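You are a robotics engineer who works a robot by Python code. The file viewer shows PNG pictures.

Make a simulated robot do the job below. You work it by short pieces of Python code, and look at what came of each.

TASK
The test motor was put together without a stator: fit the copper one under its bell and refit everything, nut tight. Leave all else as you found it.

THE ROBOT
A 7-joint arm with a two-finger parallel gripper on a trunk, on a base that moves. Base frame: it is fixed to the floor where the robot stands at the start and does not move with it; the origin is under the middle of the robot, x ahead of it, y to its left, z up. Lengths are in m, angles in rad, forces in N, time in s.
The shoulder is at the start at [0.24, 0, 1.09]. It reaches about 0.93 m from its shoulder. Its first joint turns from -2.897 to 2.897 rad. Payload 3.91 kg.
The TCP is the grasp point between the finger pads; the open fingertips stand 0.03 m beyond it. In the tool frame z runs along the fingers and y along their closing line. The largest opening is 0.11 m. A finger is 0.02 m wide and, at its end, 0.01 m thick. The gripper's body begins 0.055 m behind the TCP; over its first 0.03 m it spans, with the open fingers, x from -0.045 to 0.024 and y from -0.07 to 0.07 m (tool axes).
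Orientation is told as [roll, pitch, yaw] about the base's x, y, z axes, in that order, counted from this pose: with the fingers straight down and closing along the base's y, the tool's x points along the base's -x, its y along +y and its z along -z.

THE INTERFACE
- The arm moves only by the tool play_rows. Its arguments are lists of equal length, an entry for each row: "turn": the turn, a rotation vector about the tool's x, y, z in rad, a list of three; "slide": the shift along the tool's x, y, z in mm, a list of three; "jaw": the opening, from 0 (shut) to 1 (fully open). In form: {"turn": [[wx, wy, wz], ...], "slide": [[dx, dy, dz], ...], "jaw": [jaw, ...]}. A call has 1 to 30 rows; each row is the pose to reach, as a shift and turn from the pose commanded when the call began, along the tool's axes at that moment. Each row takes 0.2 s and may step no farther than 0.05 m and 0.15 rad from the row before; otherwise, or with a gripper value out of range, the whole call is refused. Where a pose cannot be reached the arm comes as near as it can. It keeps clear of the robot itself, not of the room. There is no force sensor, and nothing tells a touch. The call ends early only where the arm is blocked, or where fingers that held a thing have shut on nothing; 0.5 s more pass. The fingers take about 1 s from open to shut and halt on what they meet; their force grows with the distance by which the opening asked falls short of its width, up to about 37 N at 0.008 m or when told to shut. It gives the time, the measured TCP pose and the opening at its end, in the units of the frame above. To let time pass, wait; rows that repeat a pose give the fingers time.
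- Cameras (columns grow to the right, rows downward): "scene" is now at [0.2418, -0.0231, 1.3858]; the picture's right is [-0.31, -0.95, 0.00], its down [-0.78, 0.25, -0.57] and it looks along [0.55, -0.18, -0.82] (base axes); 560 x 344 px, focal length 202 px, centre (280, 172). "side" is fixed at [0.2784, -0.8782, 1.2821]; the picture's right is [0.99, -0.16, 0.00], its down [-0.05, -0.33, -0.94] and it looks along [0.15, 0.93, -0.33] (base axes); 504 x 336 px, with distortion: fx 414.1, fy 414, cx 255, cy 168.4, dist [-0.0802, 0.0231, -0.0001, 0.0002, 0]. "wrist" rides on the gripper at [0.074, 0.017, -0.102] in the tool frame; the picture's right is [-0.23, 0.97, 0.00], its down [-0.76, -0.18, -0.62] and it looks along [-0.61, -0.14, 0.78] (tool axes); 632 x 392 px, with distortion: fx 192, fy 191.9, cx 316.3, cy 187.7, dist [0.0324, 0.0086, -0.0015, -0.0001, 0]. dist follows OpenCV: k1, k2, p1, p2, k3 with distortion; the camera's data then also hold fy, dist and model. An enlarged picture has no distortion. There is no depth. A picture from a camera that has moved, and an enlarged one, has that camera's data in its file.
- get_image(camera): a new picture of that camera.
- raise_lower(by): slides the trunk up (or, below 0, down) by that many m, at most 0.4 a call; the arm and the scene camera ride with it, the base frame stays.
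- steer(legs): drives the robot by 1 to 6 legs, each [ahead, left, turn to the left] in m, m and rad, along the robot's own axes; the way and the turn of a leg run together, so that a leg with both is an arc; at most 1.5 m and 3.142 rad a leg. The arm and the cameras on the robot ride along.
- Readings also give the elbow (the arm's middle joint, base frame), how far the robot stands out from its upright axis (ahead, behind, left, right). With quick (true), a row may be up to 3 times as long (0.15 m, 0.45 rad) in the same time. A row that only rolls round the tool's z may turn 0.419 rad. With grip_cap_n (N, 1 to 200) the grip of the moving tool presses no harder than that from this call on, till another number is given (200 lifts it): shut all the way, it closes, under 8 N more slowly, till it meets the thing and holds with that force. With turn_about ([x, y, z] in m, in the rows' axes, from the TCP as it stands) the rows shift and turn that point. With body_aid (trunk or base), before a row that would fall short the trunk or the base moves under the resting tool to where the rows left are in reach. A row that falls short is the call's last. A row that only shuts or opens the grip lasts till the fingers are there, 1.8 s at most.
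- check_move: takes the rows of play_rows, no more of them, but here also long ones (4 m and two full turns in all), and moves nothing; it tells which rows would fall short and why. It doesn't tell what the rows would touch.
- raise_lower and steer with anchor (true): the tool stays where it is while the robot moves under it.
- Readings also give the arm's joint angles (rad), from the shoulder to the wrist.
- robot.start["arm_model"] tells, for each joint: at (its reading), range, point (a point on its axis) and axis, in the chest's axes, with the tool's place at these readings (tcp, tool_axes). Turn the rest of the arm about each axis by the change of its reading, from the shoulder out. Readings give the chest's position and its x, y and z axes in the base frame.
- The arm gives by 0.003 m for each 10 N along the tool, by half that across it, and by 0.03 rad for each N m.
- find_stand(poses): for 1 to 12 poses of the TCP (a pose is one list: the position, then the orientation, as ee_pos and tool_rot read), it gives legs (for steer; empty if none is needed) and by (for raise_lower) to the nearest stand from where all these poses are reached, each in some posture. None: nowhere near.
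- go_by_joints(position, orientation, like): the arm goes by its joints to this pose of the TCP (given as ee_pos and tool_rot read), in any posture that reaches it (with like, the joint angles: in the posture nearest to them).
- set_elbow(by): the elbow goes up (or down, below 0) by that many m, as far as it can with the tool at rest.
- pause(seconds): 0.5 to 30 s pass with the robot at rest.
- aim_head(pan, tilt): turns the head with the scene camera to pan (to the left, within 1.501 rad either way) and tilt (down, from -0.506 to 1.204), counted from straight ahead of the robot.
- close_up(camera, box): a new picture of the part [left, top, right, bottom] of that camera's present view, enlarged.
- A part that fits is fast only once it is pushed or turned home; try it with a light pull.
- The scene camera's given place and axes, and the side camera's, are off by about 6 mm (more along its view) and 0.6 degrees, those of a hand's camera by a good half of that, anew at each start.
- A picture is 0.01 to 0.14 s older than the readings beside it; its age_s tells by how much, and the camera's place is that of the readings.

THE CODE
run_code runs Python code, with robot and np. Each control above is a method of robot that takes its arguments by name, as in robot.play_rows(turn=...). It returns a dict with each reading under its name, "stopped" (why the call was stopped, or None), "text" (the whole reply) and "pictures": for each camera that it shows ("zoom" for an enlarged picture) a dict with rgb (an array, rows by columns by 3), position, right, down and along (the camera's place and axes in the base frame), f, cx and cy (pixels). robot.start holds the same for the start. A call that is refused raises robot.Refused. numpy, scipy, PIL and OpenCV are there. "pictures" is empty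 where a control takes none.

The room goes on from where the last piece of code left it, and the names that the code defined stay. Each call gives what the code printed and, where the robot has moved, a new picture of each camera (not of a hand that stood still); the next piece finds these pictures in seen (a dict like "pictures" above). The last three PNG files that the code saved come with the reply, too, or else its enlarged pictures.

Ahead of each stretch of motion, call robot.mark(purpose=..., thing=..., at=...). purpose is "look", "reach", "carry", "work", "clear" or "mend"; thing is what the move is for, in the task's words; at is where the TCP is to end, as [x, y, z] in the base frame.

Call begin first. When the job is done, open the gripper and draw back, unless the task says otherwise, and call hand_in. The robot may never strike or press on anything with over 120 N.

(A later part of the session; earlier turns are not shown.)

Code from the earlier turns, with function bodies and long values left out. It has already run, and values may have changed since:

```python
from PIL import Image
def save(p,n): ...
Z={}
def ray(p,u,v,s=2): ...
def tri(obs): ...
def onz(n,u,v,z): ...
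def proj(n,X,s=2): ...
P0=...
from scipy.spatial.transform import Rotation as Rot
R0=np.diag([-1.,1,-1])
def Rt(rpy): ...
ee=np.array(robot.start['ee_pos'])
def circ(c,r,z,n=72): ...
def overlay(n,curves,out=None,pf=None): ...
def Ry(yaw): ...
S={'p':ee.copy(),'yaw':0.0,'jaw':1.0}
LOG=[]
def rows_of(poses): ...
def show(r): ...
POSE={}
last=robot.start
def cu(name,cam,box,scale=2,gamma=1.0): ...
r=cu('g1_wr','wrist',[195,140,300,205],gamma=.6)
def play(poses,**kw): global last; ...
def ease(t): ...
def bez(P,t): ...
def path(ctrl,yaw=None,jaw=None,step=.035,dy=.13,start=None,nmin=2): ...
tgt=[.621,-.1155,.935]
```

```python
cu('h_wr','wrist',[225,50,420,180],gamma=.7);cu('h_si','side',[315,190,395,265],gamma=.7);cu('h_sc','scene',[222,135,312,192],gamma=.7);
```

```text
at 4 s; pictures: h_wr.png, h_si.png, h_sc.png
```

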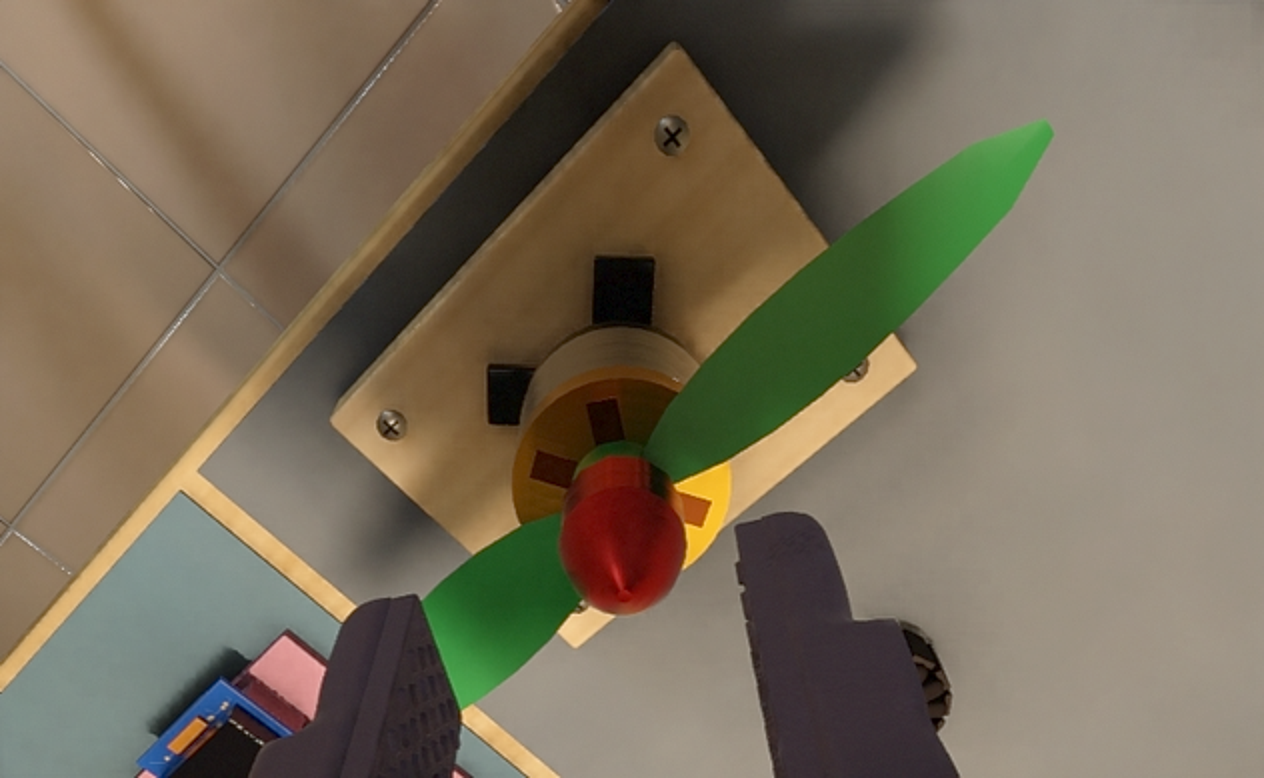

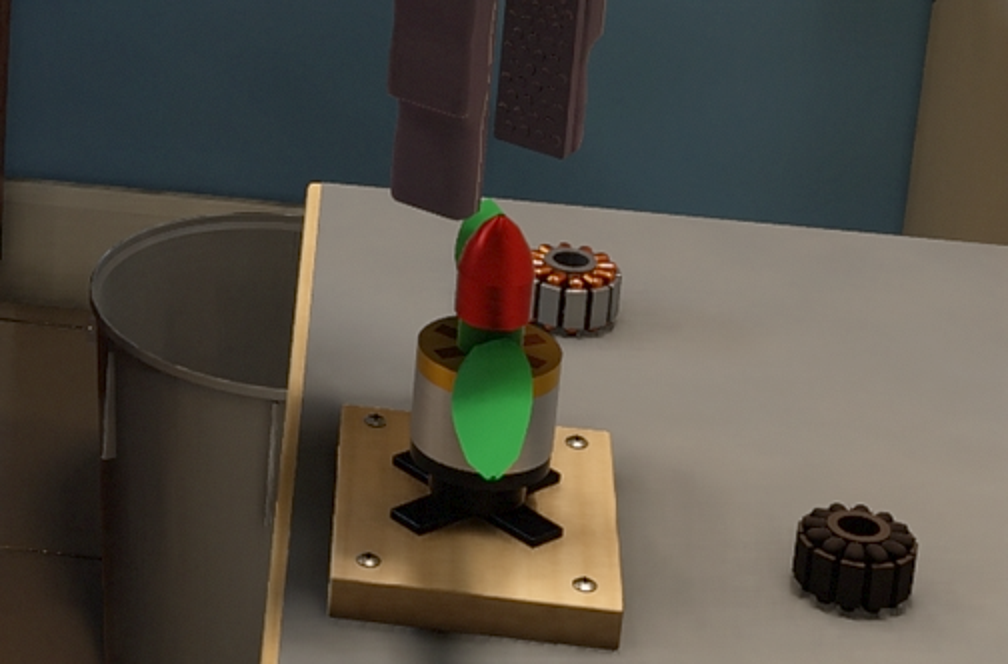

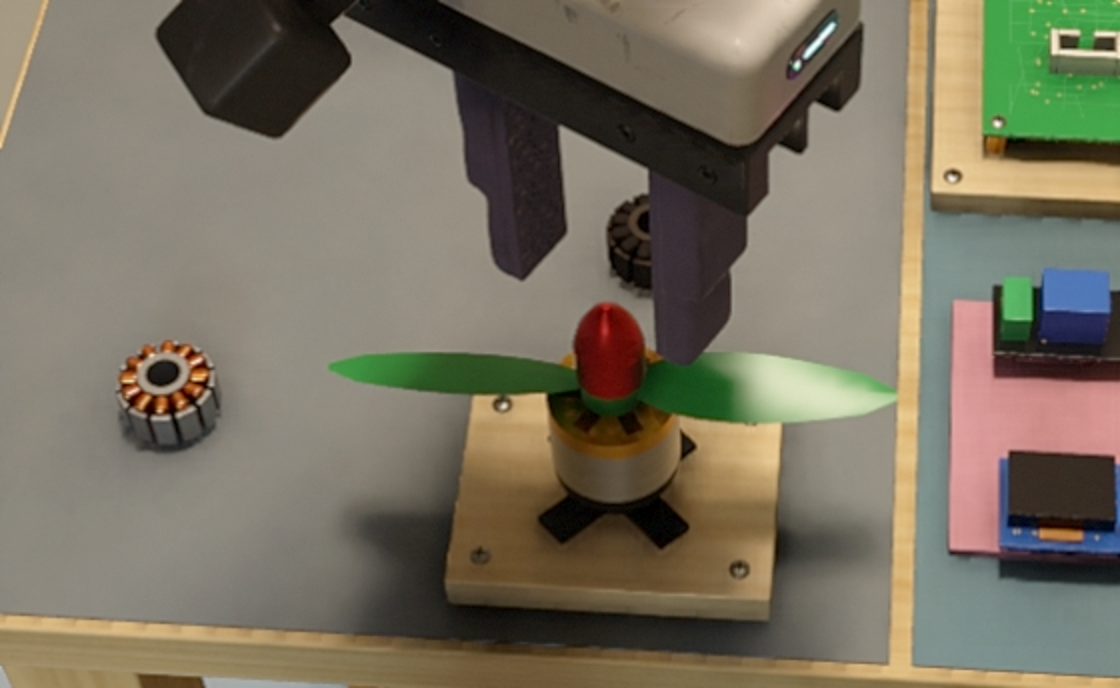

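```python
cu('h2_wr','wrist',[268,108,373,173],gamma=.6);cu('h3_wr','wrist',[400,0,505,65],gamma=.8);cu('h2_si','side',[315,190,399,246],gamma=.5);
```

```text
at 4 s; pictures: h2_wr.png, h3_wr.png, h2_si.png
```

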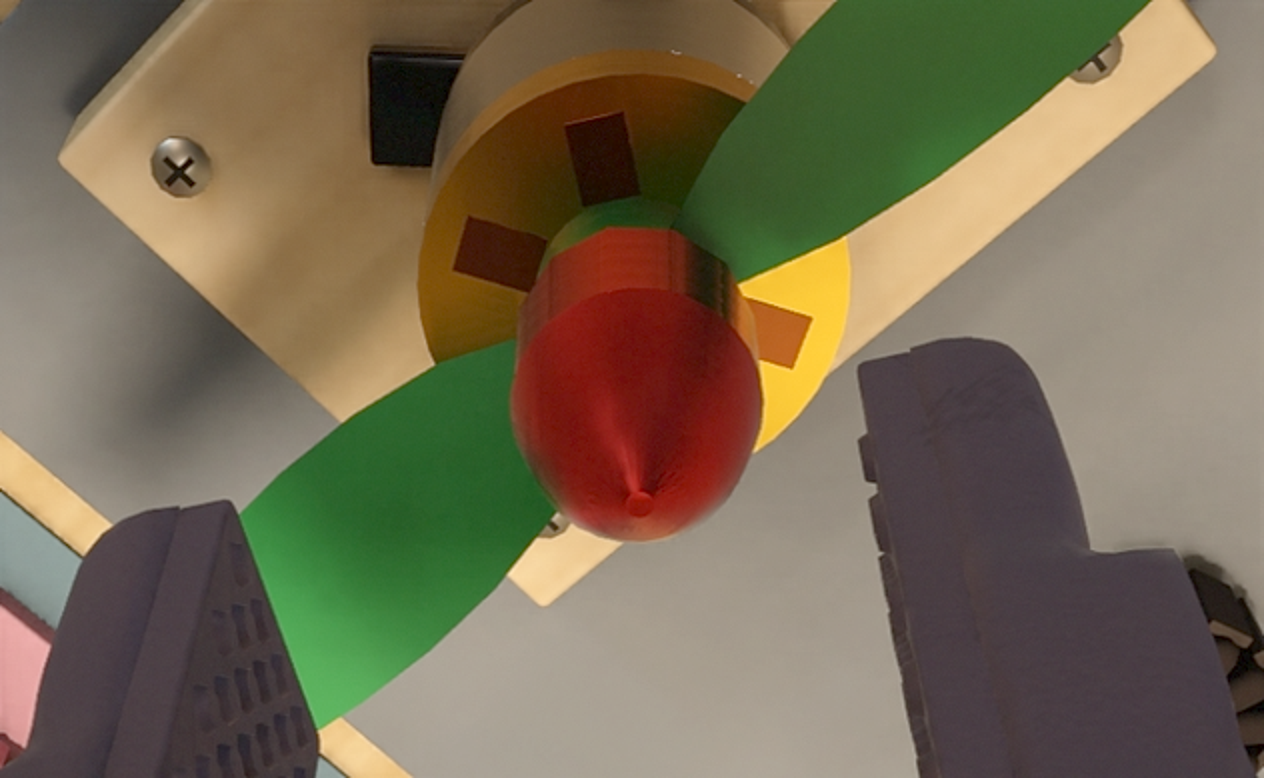

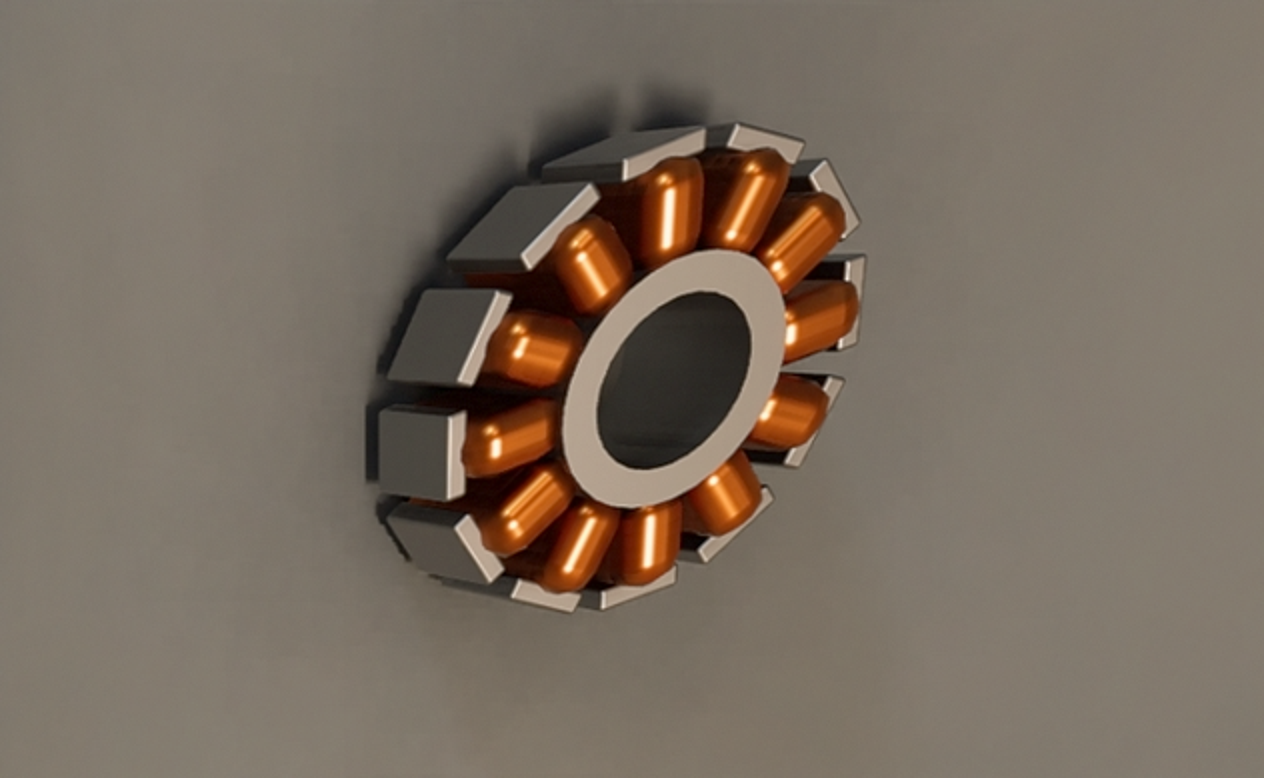

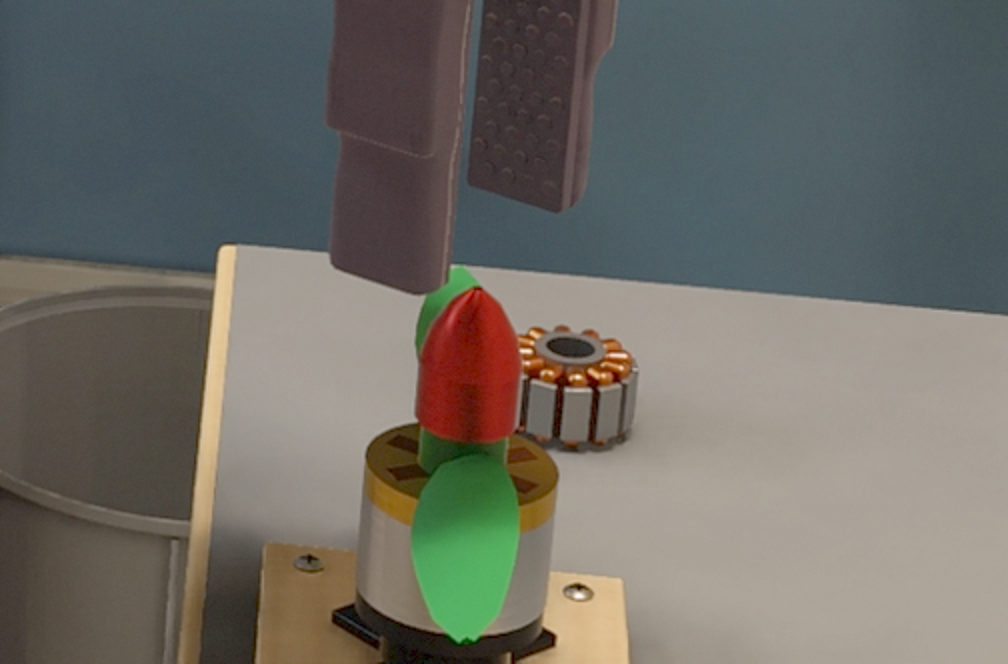

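```python
from scipy.optimize import least_squares
OBS={k:list(v) for k,v in P0.items() if k not in('b_nr',)}
OBS['tip']=[('a_sc',575,203),('a_si',467,71),('h2_wr',640,503),('h2_si',478,289),('h_sc',606,306)]
OBS['s_nl']=[('a_sc',402,539),('a_si',311,324),('a_wr',640,160),('h_wr',672,137),('h_sc',480,554),('h2_si',308,560)]
OBS['s_nr']=[('a_sc',755,559),('a_si',302,498),('a_wr',156,84),('h_wr',390,427),('h2_wr',179,171),('h_sc',739,568)]
OBS['s_fl']=[('a_sc',433,335),('a_si',562,351),('h2_wr',1098,60),('h2_si',578,589)]
OBS['s_fr']=[('a_si',572,528),('h2_wr',549,522)]
OBS['c_nl']+=[('h_wr',678,47)];OBS['c_nr']+=[('h2_wr',58,160),('g2_wr',920,44)]
OBS['c_fl']=[('a_si',605,342),('h2_wr',1218,52),('h2_si',624,578)]
OBS['c_fr']=[('a_si',621,566),('h2_wr',543,608)]
OBS['pl']+=[('h_wr',1050,127)]
OBS['cop']+=[('h3_wr',674,379),('h_sc',163,372),('h2_si',570,347)]
# fingertip corners: (image,u,v,sx,sy)
FO=[('g1_wr',594,224,1,-1),('g1_wr',718,454,-1,-1),('g2_wr',534,268,1,1),('g2_wr',533,555,-1,1),('g_si',196,292,1,1),('g_si',333,285,-1,1),
('f_sc',722,490,1,-1),('f_sc',668,435,-1,-1),('f_sc',283,602,1,1),
('h2_wr',232,498,1,-1),('h2_wr',320,738,-1,-1),('h2_wr',857,363,1,1),('h2_si',468,185,1,1),('h2_si',562,213,-1,1),('h_sc',521,281,1,1),('h_sc',567,231,-1,1)]
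CI={'scene':0,'side':1,'wrist':2}
def stopkey(n): return tuple(POSE[n]['ee'])+tuple(POSE[n]['rot'])
def camof(n,C,E):
    p=Z[n];R=np.stack([p['right'],p['down'],p['along']],1);c=C[CI[POSE[n]['cam']]]
    o=p['position']+R@c[:3];R=R@Rot.from_rotvec(c[3:]).as_matrix()
    if POSE[n]['cam']=='wrist' and stopkey(n) in E:
        e=E[stopkey(n)];D=Rot.from_rotvec(e[3:]).as_matrix();t=POSE[n]['ee']
        o=t+e[:3]+D@(o-t);R=D@R
    return o,R
def toolof(n,E):
    e=E.get(stopkey(n),np.zeros(6));return POSE[n]['ee']+e[:3],Rot.from_rotvec(e[3:]).as_matrix()@Rt(POSE[n]['rot'])
def pj(n,X,C=None,E=None):
    o,R=camof(n,CAL['C'] if C is None else C,CAL['E'] if E is None else E);p=Z[n];d=(np.array(X)-o)@R
    return (np.stack([p['cx']+p['f']*d[...,0]/d[...,2],p['cy']+p['f']*d[...,1]/d[...,2]],-1)+.5)*2-.5
def ray(p,u,v,s=2):
    n=[k for k in Z if Z[k] is p][0]
    o,R=camof(n,CAL['C'],CAL['E'])
    u=(u+0.5)/s-0.5; v=(v+0.5)/s-0.5
    d=R@np.array([(u-p['cx'])/p['f'],(v-p['cy'])/p['f'],1]);return o,d/np.linalg.norm(d)
CAL={'C':np.zeros((3,6)),'E':{}}
def BA():
    names=list(OBS);X0=np.array([tri(OBS[k])[0] for k in names])
    keys=sorted({stopkey(o[0]) for v in OBS.values() for o in v}|{stopkey(o[0]) for o in FO})
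    def un(x):
        C=x[:18].reshape(3,6);g=x[18:21];E=x[21:21+6*len(keys)].reshape(-1,6);X=X0+x[21+6*len(keys):].reshape(-1,3)
        return C,g,dict(zip(keys,E)),X
    def res(x):
        C,g,E,X=un(x);r=[]
        for k,Xk in zip(names,X):
            for n,u,v in OBS[k]: r+=list((pj(n,Xk,C,E)-[u,v])/1.5)
        for n,u,v,sx,sy in FO:
            t,R=toolof(n,E);Xf=t+R@np.array([sx*(.01+g[0]),sy*(POSE[n]['w']/2+g[1]),.03+g[2]])
            r+=list((pj(n,Xf,C,E)-[u,v])/2)
        r+=list((C/np.array([[.006]*3+[.01]*3]*2+[[.0035]*3+[.006]*3])).ravel())+list(g/np.array([.001,.001,.0005]))
        for e in E.values(): r+=list(e/np.array([.0003]*3+[.0012]*3))
        return np.array(r)
    s=least_squares(res,np.zeros(21+6*len(keys)+X0.size),x_scale=1e-3,loss='soft_l1',f_scale=1.5)
    C,g,E,X=un(s.x);CAL.update(C=C,g=g,E=E,X=dict(zip(names,X)))
    sd=np.sqrt(np.diag(np.linalg.inv(s.jac.T@s.jac)))[21+6*len(keys):].reshape(-1,3)
    print('rms',np.sqrt(np.mean(s.fun**2)),'max',abs(s.fun).max());print(C*1000,g*1000)
    for k,e in E.items(): print(np.array(k),e*1000)
    for k,x,d in zip(names,X,sd): print(k,x,d*1000)
    lab=[(k,o[0]) for k in names for o in OBS[k]]+[(o[0],o[3:]) for o in FO]
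    print([(l,s.fun[2*i:2*i+2].round(1)) for i,l in enumerate(lab) if abs(s.fun[2*i:2*i+2]).max()>2])
BA()
```

```text
rms 1.3006000627703436 max 8.443161004113051
[[ 1.8635  1.7476  7.2773  9.8517 -6.0194 -0.9616]
 [ 5.5126 -0.7848 -3.6828 -0.3892  0.3579 -4.7541]
 [ 1.369   2.3545 -2.1781 -7.7083 -2.627  -0.5788]] [-0.2728  0.6726  0.0236]
[ 0.4882 -0.3346  1.0998 -0.001   0.      0.001 ] [ 0.0426 -0.0747 -0.066  -0.4122 -0.7582 -0.7794]
[ 0.6213 -0.1153  0.9337 -0.002   0.001  -0.901 ] [-0.0563  0.0903  0.0757 -0.0382  1.0305  0.1276]
tip [ 0.6266 -0.1148  0.8918] [0.3556 0.3547 0.6619]
s_nl [ 0.6156 -0.0718  0.8124] [0.45   0.4707 0.7617]
s_nr [ 0.5892 -0.139   0.8123] [0.4318 0.4101 0.7196]
s_fl [ 0.6646 -0.0911  0.8124] [0.4982 0.4783 0.7981]
c_nl [ 0.6108 -0.0606  0.8104] [0.4603 0.4903 0.7809]
c_nr [ 0.578  -0.1443  0.8096] [0.4481 0.4286 0.7691]
pl [ 0.654  -0.044   0.8607] [0.4603 0.492  0.7801]
pr [ 0.5988 -0.186   0.8603] [0.4538 0.4324 0.7334]
cop [0.7006 0.0005 0.8173] [0.5474 0.6074 0.8995]
blk [ 0.7124 -0.1512  0.8174] [0.6117 0.5549 0.9148]
s_fr [ 0.6382 -0.1582  0.8127] [0.4606 0.4578 0.7907]
c_fl [ 0.6756 -0.086   0.8108] [0.4741 0.4696 0.8032]
c_fr [ 0.6428 -0.1695  0.8105] [0.4681 0.4704 0.8003]
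[(('s_fl', 'a_sc'), array([-0., -2.])), (('c_nr', 'g2_wr'), array([1.8, 3.2])), (('pl', 'h_wr'), array([-1.1, -2.5])), (('g1_wr', (1, -1)), array([8.4, 0.1])), (('g1_wr', (-1, -1)), array([ 7.2, -0.5])), (('g2_wr', (-1, 1)), array([ 2.5, -0.9])), (('h2_wr', (1, -1)), array([-3.7, -0.9])), (('h2_wr', (-1, -1)), array([-2.7,  2.1])), (('h2_wr', (1, 1)), array([-4.6, -0. ])), (('h2_si', (-1, 1)), array([-2.1,  0.5]))]
at 4 s; pictures: none, as the robot has not moved
```

```python
def BA(verbose=True):
    names=list(OBS);X0=np.array([tri(OBS[k])[0] for k in names])
    keys=sorted({stopkey(o[0]) for v in OBS.values() for o in v}|{stopkey(o[0]) for o in FO});K=len(keys)
    def un(x):
        C=x[:18].reshape(3,6);g=x[18:21];E=x[21:21+6*K].reshape(-1,6);W=x[21+6*K:21+7*K];X=X0+x[21+7*K:].reshape(-1,3)
        return C,g,dict(zip(keys,E)),dict(zip(keys,W)),X
    def res(x):
        C,g,E,W,X=un(x);r=[]
        for k,Xk in zip(names,X):
            for n,u,v in OBS[k]: r+=list((pj(n,Xk,C,E)-[u,v])/1.5)
        for n,u,v,sx,sy in FO:
            t,R=toolof(n,E);Xf=t+R@np.array([sx*(.01+g[0]),sy*(POSE[n]['w']/2+g[1]+W[stopkey(n)]),.03+g[2]])
            r+=list((pj(n,Xf,C,E)-[u,v])/2)
        r+=list((C/np.array([[.006]*3+[.01]*3]*2+[[.0035]*3+[.006]*3])).ravel())+list(g/np.array([.001,.001,.0005]))
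        for e in E.values(): r+=list(e/np.array([.0003]*3+[.0012]*3))
        r+=[w/.0003 for w in W.values()]
        return np.array(r)
    s=least_squares(res,np.zeros(21+7*K+X0.size),x_scale=1e-3,loss='soft_l1',f_scale=1.5,max_nfev=25)
    C,g,E,W,X=un(s.x);CAL.update(C=C,g=g,E=E,X=dict(zip(names,X)))
    print('rms',np.sqrt(np.mean(s.fun**2)),'max',abs(s.fun).max());print(C*1000,g*1000)
    for k,e in E.items(): print(np.array(k),(e*1000).round(2),round(W[k]*1000,2))
    for k,x in zip(names,X): print(k,x)
    lab=[(k,o[0]) for k in names for o in OBS[k]]+[(o[0],o[3:]) for o in FO]
    print([(l,s.fun[2*i:2*i+2].round(1)) for i,l in enumerate(lab) if abs(s.fun[2*i:2*i+2]).max()>2])
BA()
X=CAL['X'];M=np.mean([X[k] for k in ['s_nl','s_nr','s_fl','s_fr','tip']],0)[:2];print(M)
cs=[circ(M,.0095,.865),circ(M,.0095,.875),circ(M,.0175,.855),circ(M,.0175,.828),circ(M,.008,.855),circ(X['cop'],.014,.815),circ(X['cop'],.014,.803)]
for n in ['h2_wr','a_si','a_wr']: overlay(n,cs,pf=pj)
for uv in [(522,300),(552,262),(607,227),(673,229),(728,264)]:
    d=onz('h2_wr',*uv,.865)[:2]-M;print(np.linalg.norm(d),np.degrees(np.arctan2(d[1],d[0])))
```

```text
rms 1.2761797656626732 max 7.986697510730153
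[[ 1.7132  1.8586  7.1958 10.0259 -5.8054 -0.9916]
 [ 5.4633 -0.8512 -3.7227 -0.4835  0.3993 -4.8452]
 [ 1.4122  2.3365 -2.212  -7.8515 -2.7138 -0.6561]] [-0.2688  0.6526  0.0242]
[ 0.4882 -0.3346  1.0998 -0.001   0.      0.001 ] [ 0.04 -0.08 -0.06 -0.41 -0.75 -0.76] 0.07
[ 0.6213 -0.1153  0.9337 -0.002   0.001  -0.901 ] [-0.05  0.1   0.07 -0.05  1.02  0.11] -0.01
tip [ 0.6266 -0.1148  0.8918]
s_nl [ 0.6157 -0.0718  0.8123]
s_nr [ 0.5893 -0.139   0.8123]
s_fl [ 0.6647 -0.0911  0.8124]
c_nl [ 0.6108 -0.0606  0.8104]
c_nr [ 0.578  -0.1443  0.8096]
pl [ 0.654  -0.044   0.8606]
pr [ 0.5988 -0.186   0.8603]
cop [0.7007 0.0006 0.8173]
blk [ 0.7124 -0.1512  0.8174]
s_fr [ 0.6382 -0.1582  0.8127]
c_fl [ 0.6757 -0.086   0.8108]
c_fr [ 0.6428 -0.1695  0.8105]
[(('s_fl', 'a_sc'), array([-0.1, -2. ])), (('c_nr', 'g2_wr'), array([1.8, 3.1])), (('pl', 'h_wr'), array([-1.2, -2.5])), (('g1_wr', (1, -1)), array([8. , 0.1])), (('g1_wr', (-1, -1)), array([ 6.8, -0.5])), (('g2_wr', (1, 1)), array([2.1, 1.1])), (('g2_wr', (-1, 1)), array([ 2.6, -0.9])), (('h2_wr', (1, -1)), array([-3.7, -0.9])), (('h2_wr', (-1, -1)), array([-2.6,  2.1])), (('h2_wr', (1, 1)), array([-5.2,  0. ])), (('h2_si', (-1, 1)), array([-2.2,  0.5]))]
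[ 0.6269 -0.115 ]
0.009781237865021964 -177.00988951019883
0.00952691195114258 159.79199086522675
0.009886076305718213 129.5844524193878
0.009787743939949672 99.77186452830921
0.00961935450850925 69.08606864097645
at 4 s; pictures: o_h2_wr.png, o_a_si.png, o_a_wr.png
```

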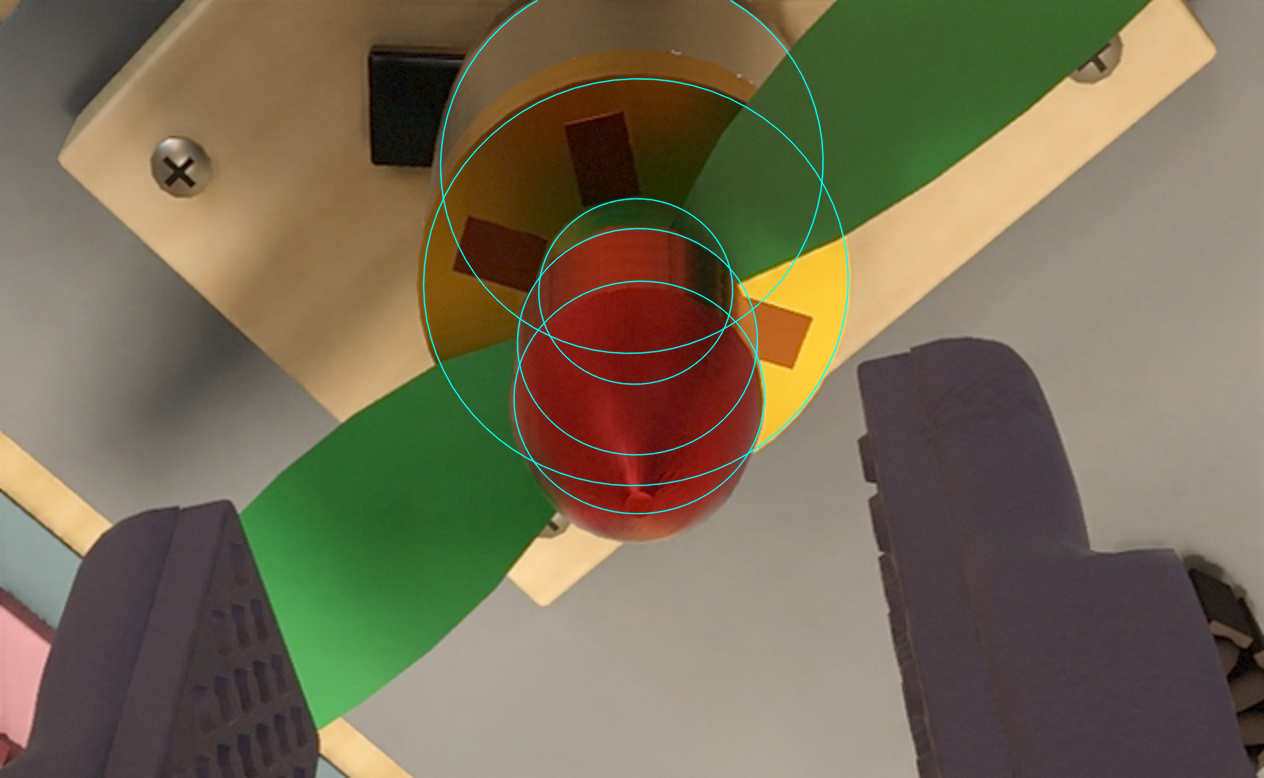

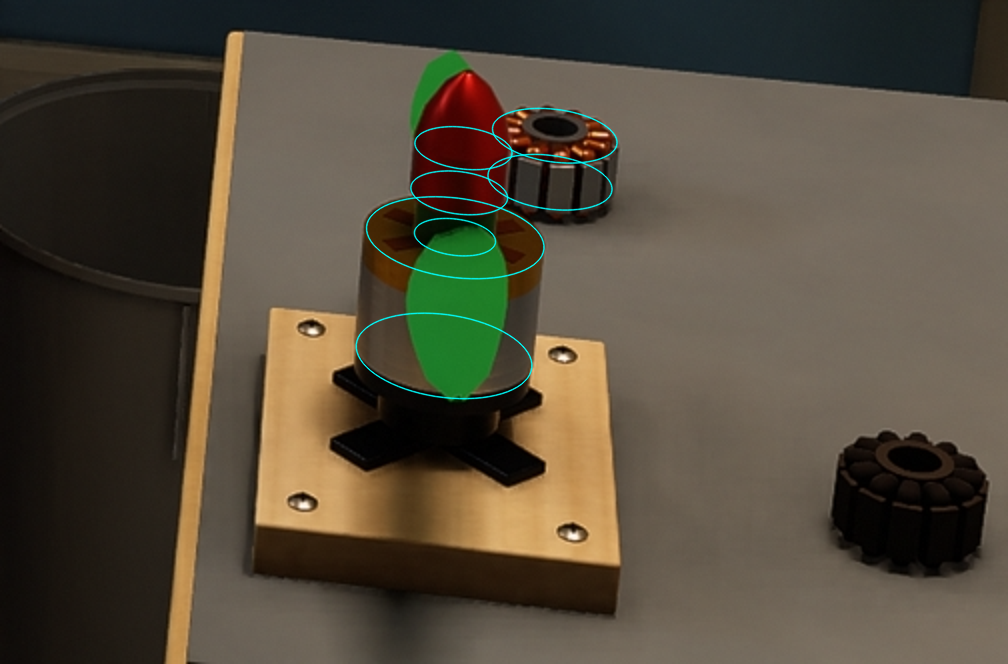

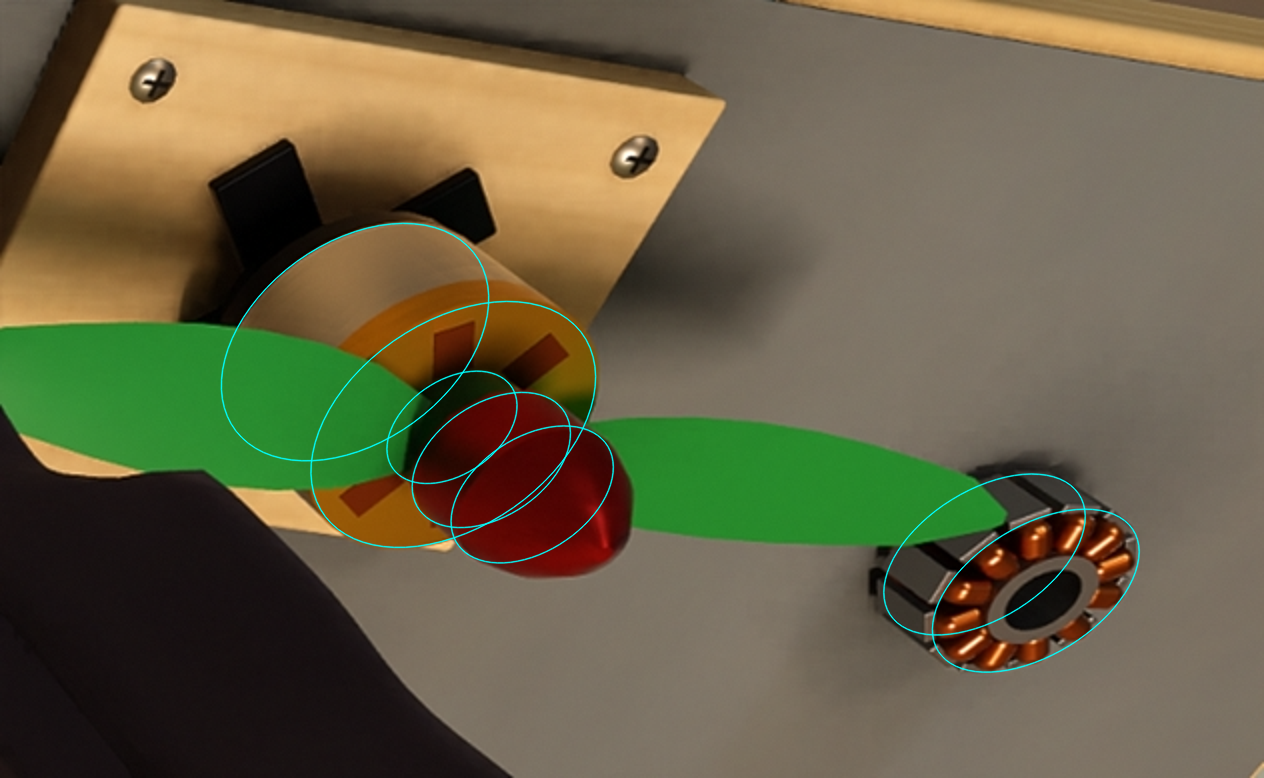

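```python
YN=-1.143
g=[M[0]-.0002,M[1]-.0001,.8975]
robot.mark(purpose='reach',thing='nut',at=g)
ps=path([[g[0],g[1],.925],g],yaw=YN,jaw=.3,step=.012)
print(robot.check_move(**rows_of(ps))['text'])
play(ps+[(g,YN,0)])
cu('i_wr','wrist',[240,100,400,210],gamma=.6);cu('i_si','side',[315,200,399,256],gamma=.6);cu('i_sc','scene',[228,135,318,192],gamma=.7);
```

```text
every row is in reach
t 5.8 ee [0.6268, -0.1151, 0.8975] rot [-0.005, 0.002, -1.141] w 0.018 stop None 
  q [-0.784, 1.553, 1.525, 2.15, 1.557, 1.62, 2.916] cmd [ 0.6267 -0.1151  0.8975] -1.143 chest [0.14, -0.0006, 1.0897]
at 6 s; pictures: scene, wrist, side, i_wr.png, i_si.png, i_sc.png
```

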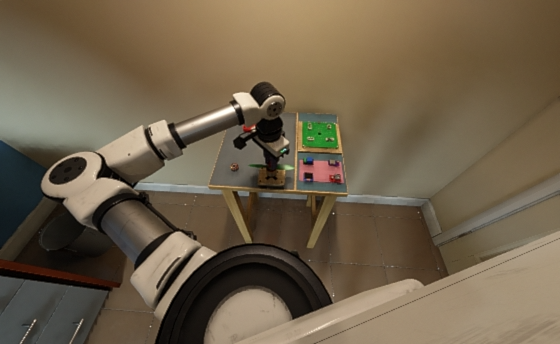

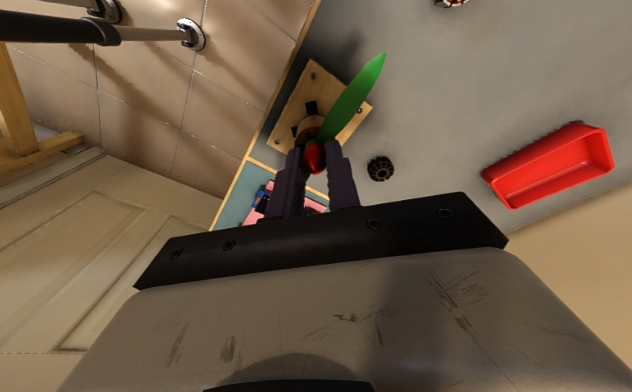

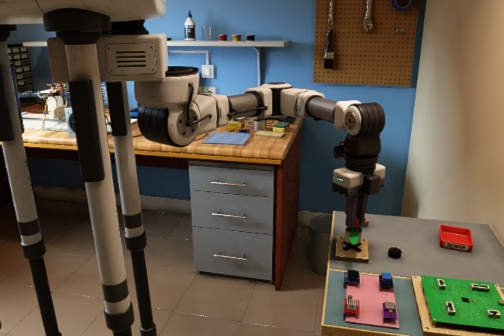

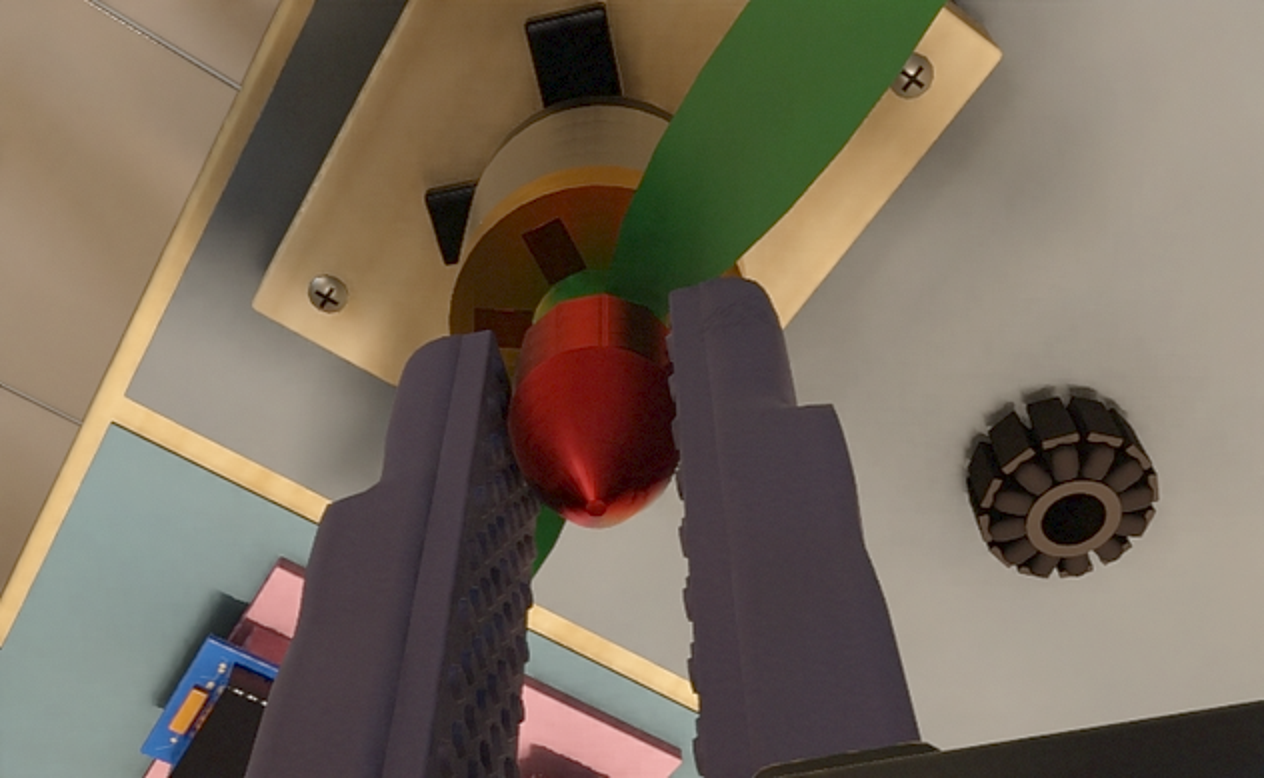

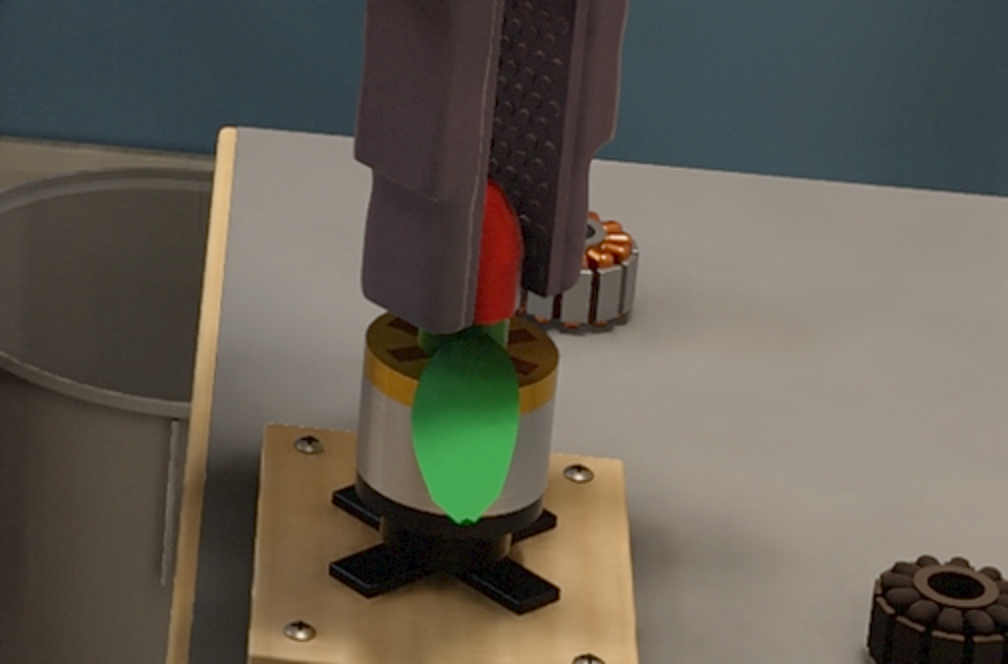

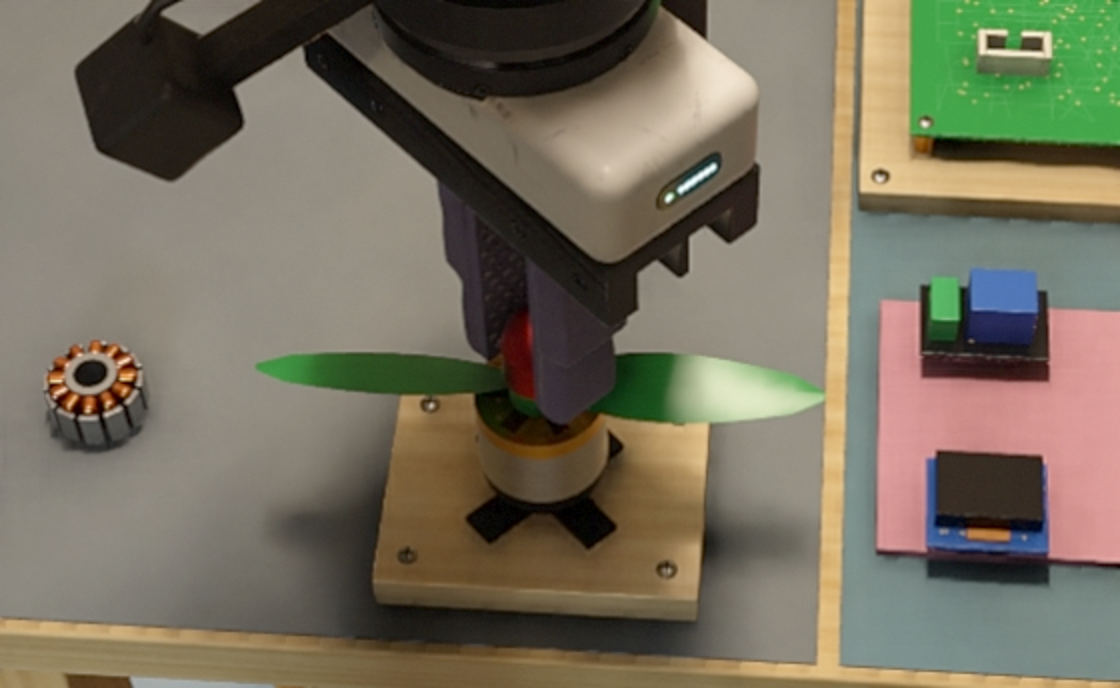

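```python
OBS['tip'].append(('i_wr',597,507));OBS['s_nr'].append(('i_wr',326,298));OBS['s_fl'].append(('i_wr',914,79));OBS['c_fl'].append(('i_wr',1004,55));OBS['c_nr'].append(('i_wr',251,305));OBS['blk'].append(('i_wr',1073,517))
def spin(dyaw,dz=0,rate=.36,start=None):
    p0,y0,j0=start or (S['p'],S['yaw'],S['jaw'])
    n=int(np.ceil(abs(dyaw)/rate))+2
    w=np.ones(n);w[0]=w[-1]=1/3
    if n>3: w[1]=w[-2]=2/3
    s=np.cumsum(w)/w.sum()
    return [(np.array(p0)+[0,0,dz*k],y0+dyaw*k,j0) for k in s]
robot.mark(purpose='work',thing='nut',at=list(map(float,S['p'])))
try: play(spin(1.83,dz=.0004))
except robot.Refused as e:
    print('refused',e); play(spin(1.83))
cu('j_wr','wrist',[240,100,400,210],gamma=.6);cu('j_si','side',[315,200,399,256],gamma=.6);cu('j_sc','scene',[228,135,318,192],gamma=.7);
```

```text
t 7.9 ee [0.6265, -0.1152, 0.8975] rot [0.001, 0.0, 0.692] w 0.0172 stop None 
  q [-0.787, 1.557, 1.527, 2.154, 1.559, 1.616, 1.082] cmd [ 0.6267 -0.1151  0.8979] 0.687 chest [0.1401, -0.0006, 1.0897]
at 8 s; pictures: scene, wrist, side, j_wr.png, j_si.png, j_sc.png
```

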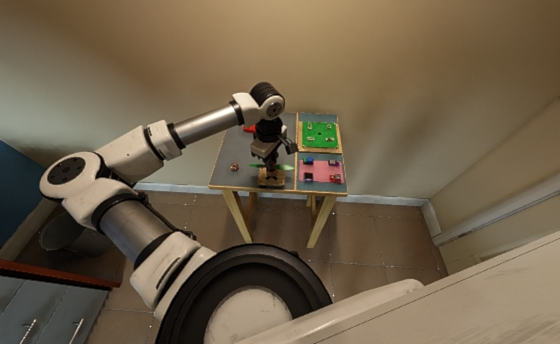

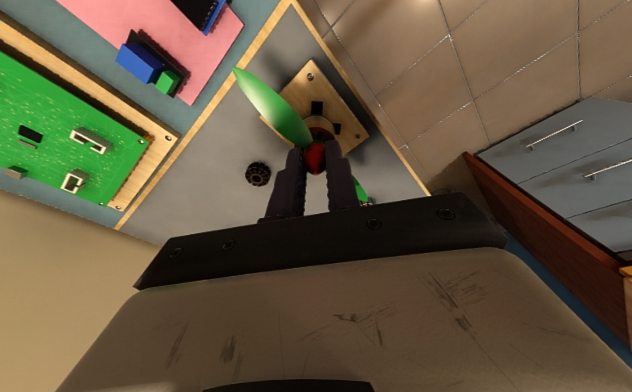

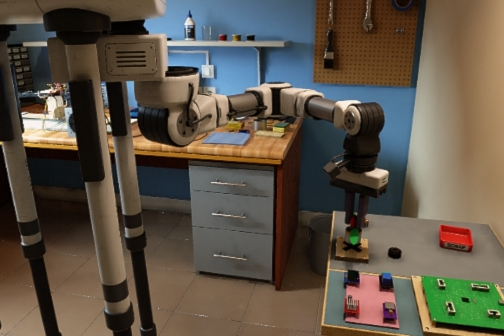

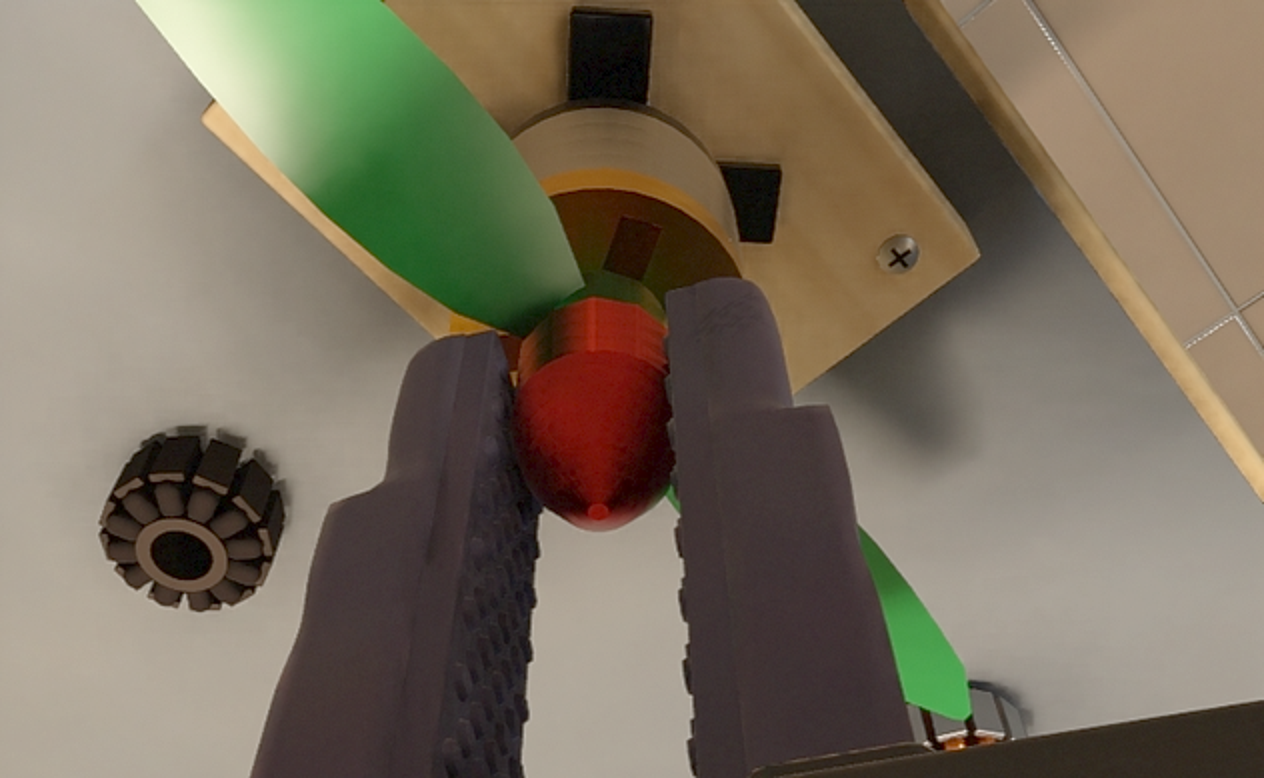

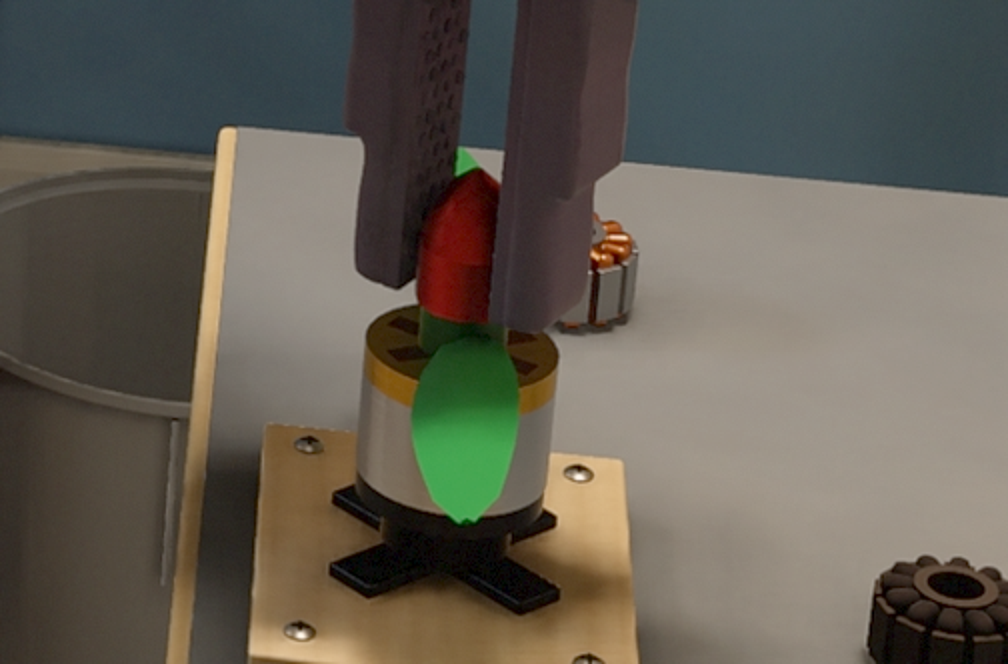

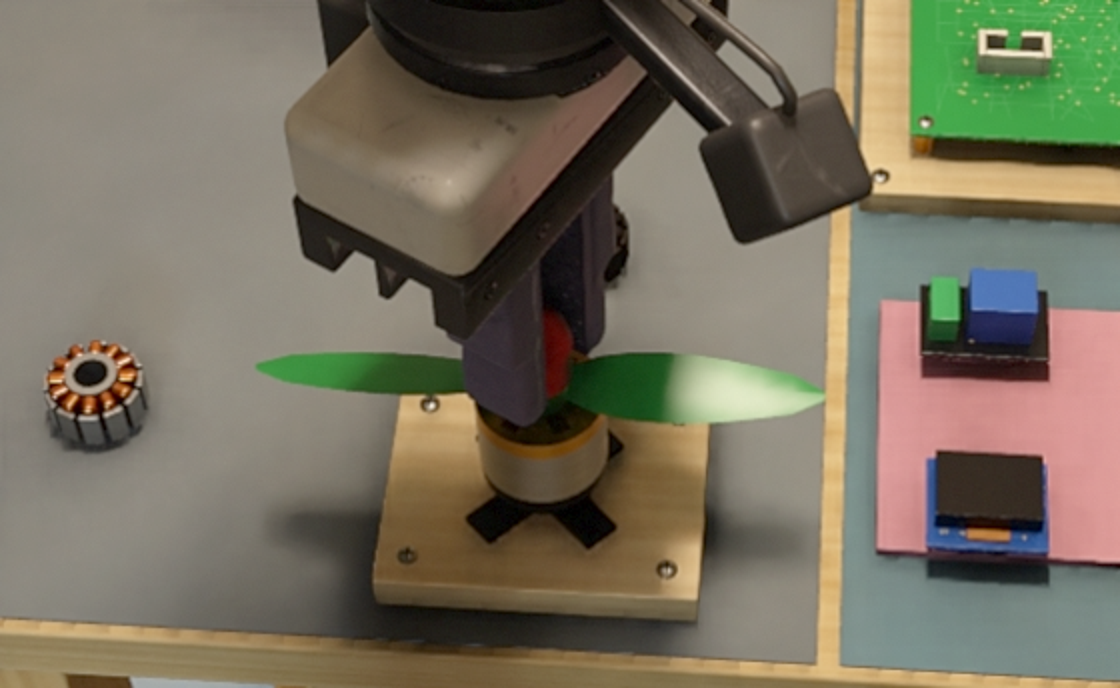

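```python
OBS['s_nl'].append(('j_wr',899,258));OBS['c_nl'].append(('j_wr',982,257));OBS['c_fr'].append(('j_wr',200,122));OBS['blk'].append(('j_wr',181,555))
def redbottom(n,u0=455,u1=480):
    a=np.array(Image.open(n+'.png')).astype(float)
    d=(a[...,0]-a[...,1])[:,u0:u1].mean(1)
    return d
for n,off in [('h2_si',0),('j_si',0)]:
    d=redbottom(n);v0=int(pj(n,[M[0]-.004,M[1]-.0087,.865])[1]);print(n,v0,d[v0-12:v0+8].round())
def crop(ns,box,k=4,out='crop.png'):
    ims=[Image.open(n+'.png').crop(b).resize(((b[2]-b[0])*k,(b[3]-b[1])*k),Image.BICUBIC) for n,b in zip(ns,box)]
    W=Image.new('RGB',(sum(i.width for i in ims),ims[0].height));x=0
    for i in ims: W.paste(i,(x,0));x+=i.width
    W.save(out)
crop(['i_wr','j_wr'],[(500,260,700,420)]*2,3)
print(pj('j_si',[M[0],M[1],.865])-pj('j_si',[M[0],M[1],.866]),pj('h2_si',[M[0]-.004,M[1]-.0087,.865]),pj('j_si',[M[0]-.004,M[1]-.0087,.865]))
```

```text
h2_si 440 [ 76.  76.  77.  77.  76.  75.  73.  72.  72.  69.  65.  57.  48.  37.
  25.  11.  -4. -14. -21. -26.]
j_si 322 [ 61.  60.  59.  59.  59.  59.  58.  56.  54.  49.  43.  34.  25.  14.
   2.  -8. -14. -17. -17. -18.]
[-0.4524  4.7713] [464.4551 440.3795] [463.9251 322.3466]
at 8 s; pictures: crop.png
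```

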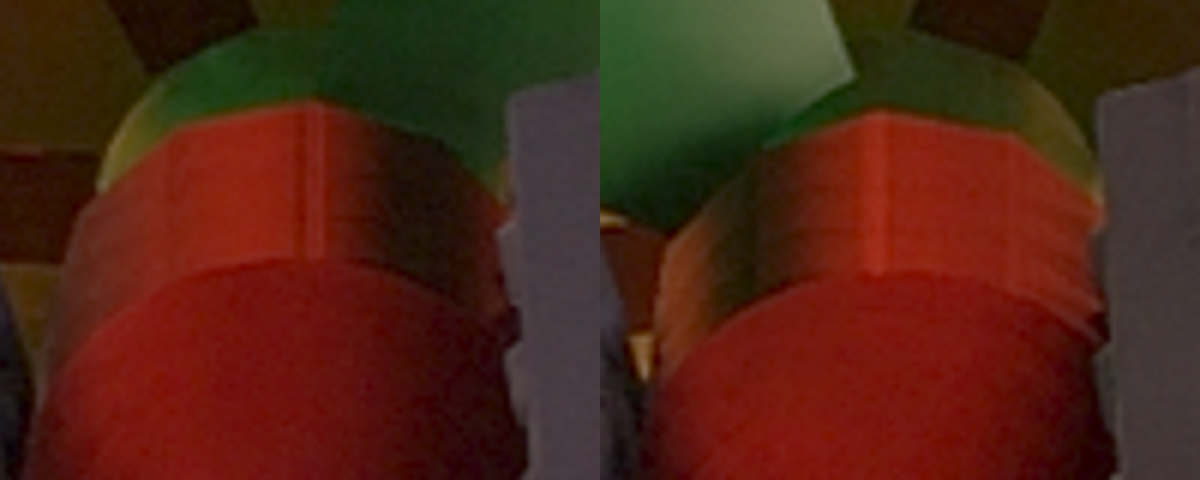

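```python
robot.mark(purpose='work',thing='nut',at=list(map(float,S['p']+[0,0,.002])))
play(spin(4.6-S['yaw'],dz=.002))
cu('k_wr','wrist',[240,100,400,210],gamma=.6);cu('k_si','side',[315,200,399,256],gamma=.6);cu('k_sc','scene',[228,135,318,192],gamma=.7);
print(redbottom('k_si')[300:330].round())
```

```text
t 10.8 ee [0.6262, -0.116, 0.8985] rot [-0.002, -0.004, -1.679] w 0.0172 stop None 
  q [-0.787, 1.576, 1.539, 2.154, 1.546, 1.592, -2.829] cmd [ 0.6267 -0.1151  0.8999] 4.6 chest [0.1397, 0.001, 1.0909]
[ 66.  66.  66.  66.  66.  67.  67.  68.  68.  68.  67.  67.  68.  67.
  66.  62.  57.  52.  47.  40.  34.  21.   4.  -7. -13. -17. -20. -21.
 -21. -21.]
at 11 s; pictures: scene, wrist, side, k_wr.png, k_si.png, k_sc.png
```

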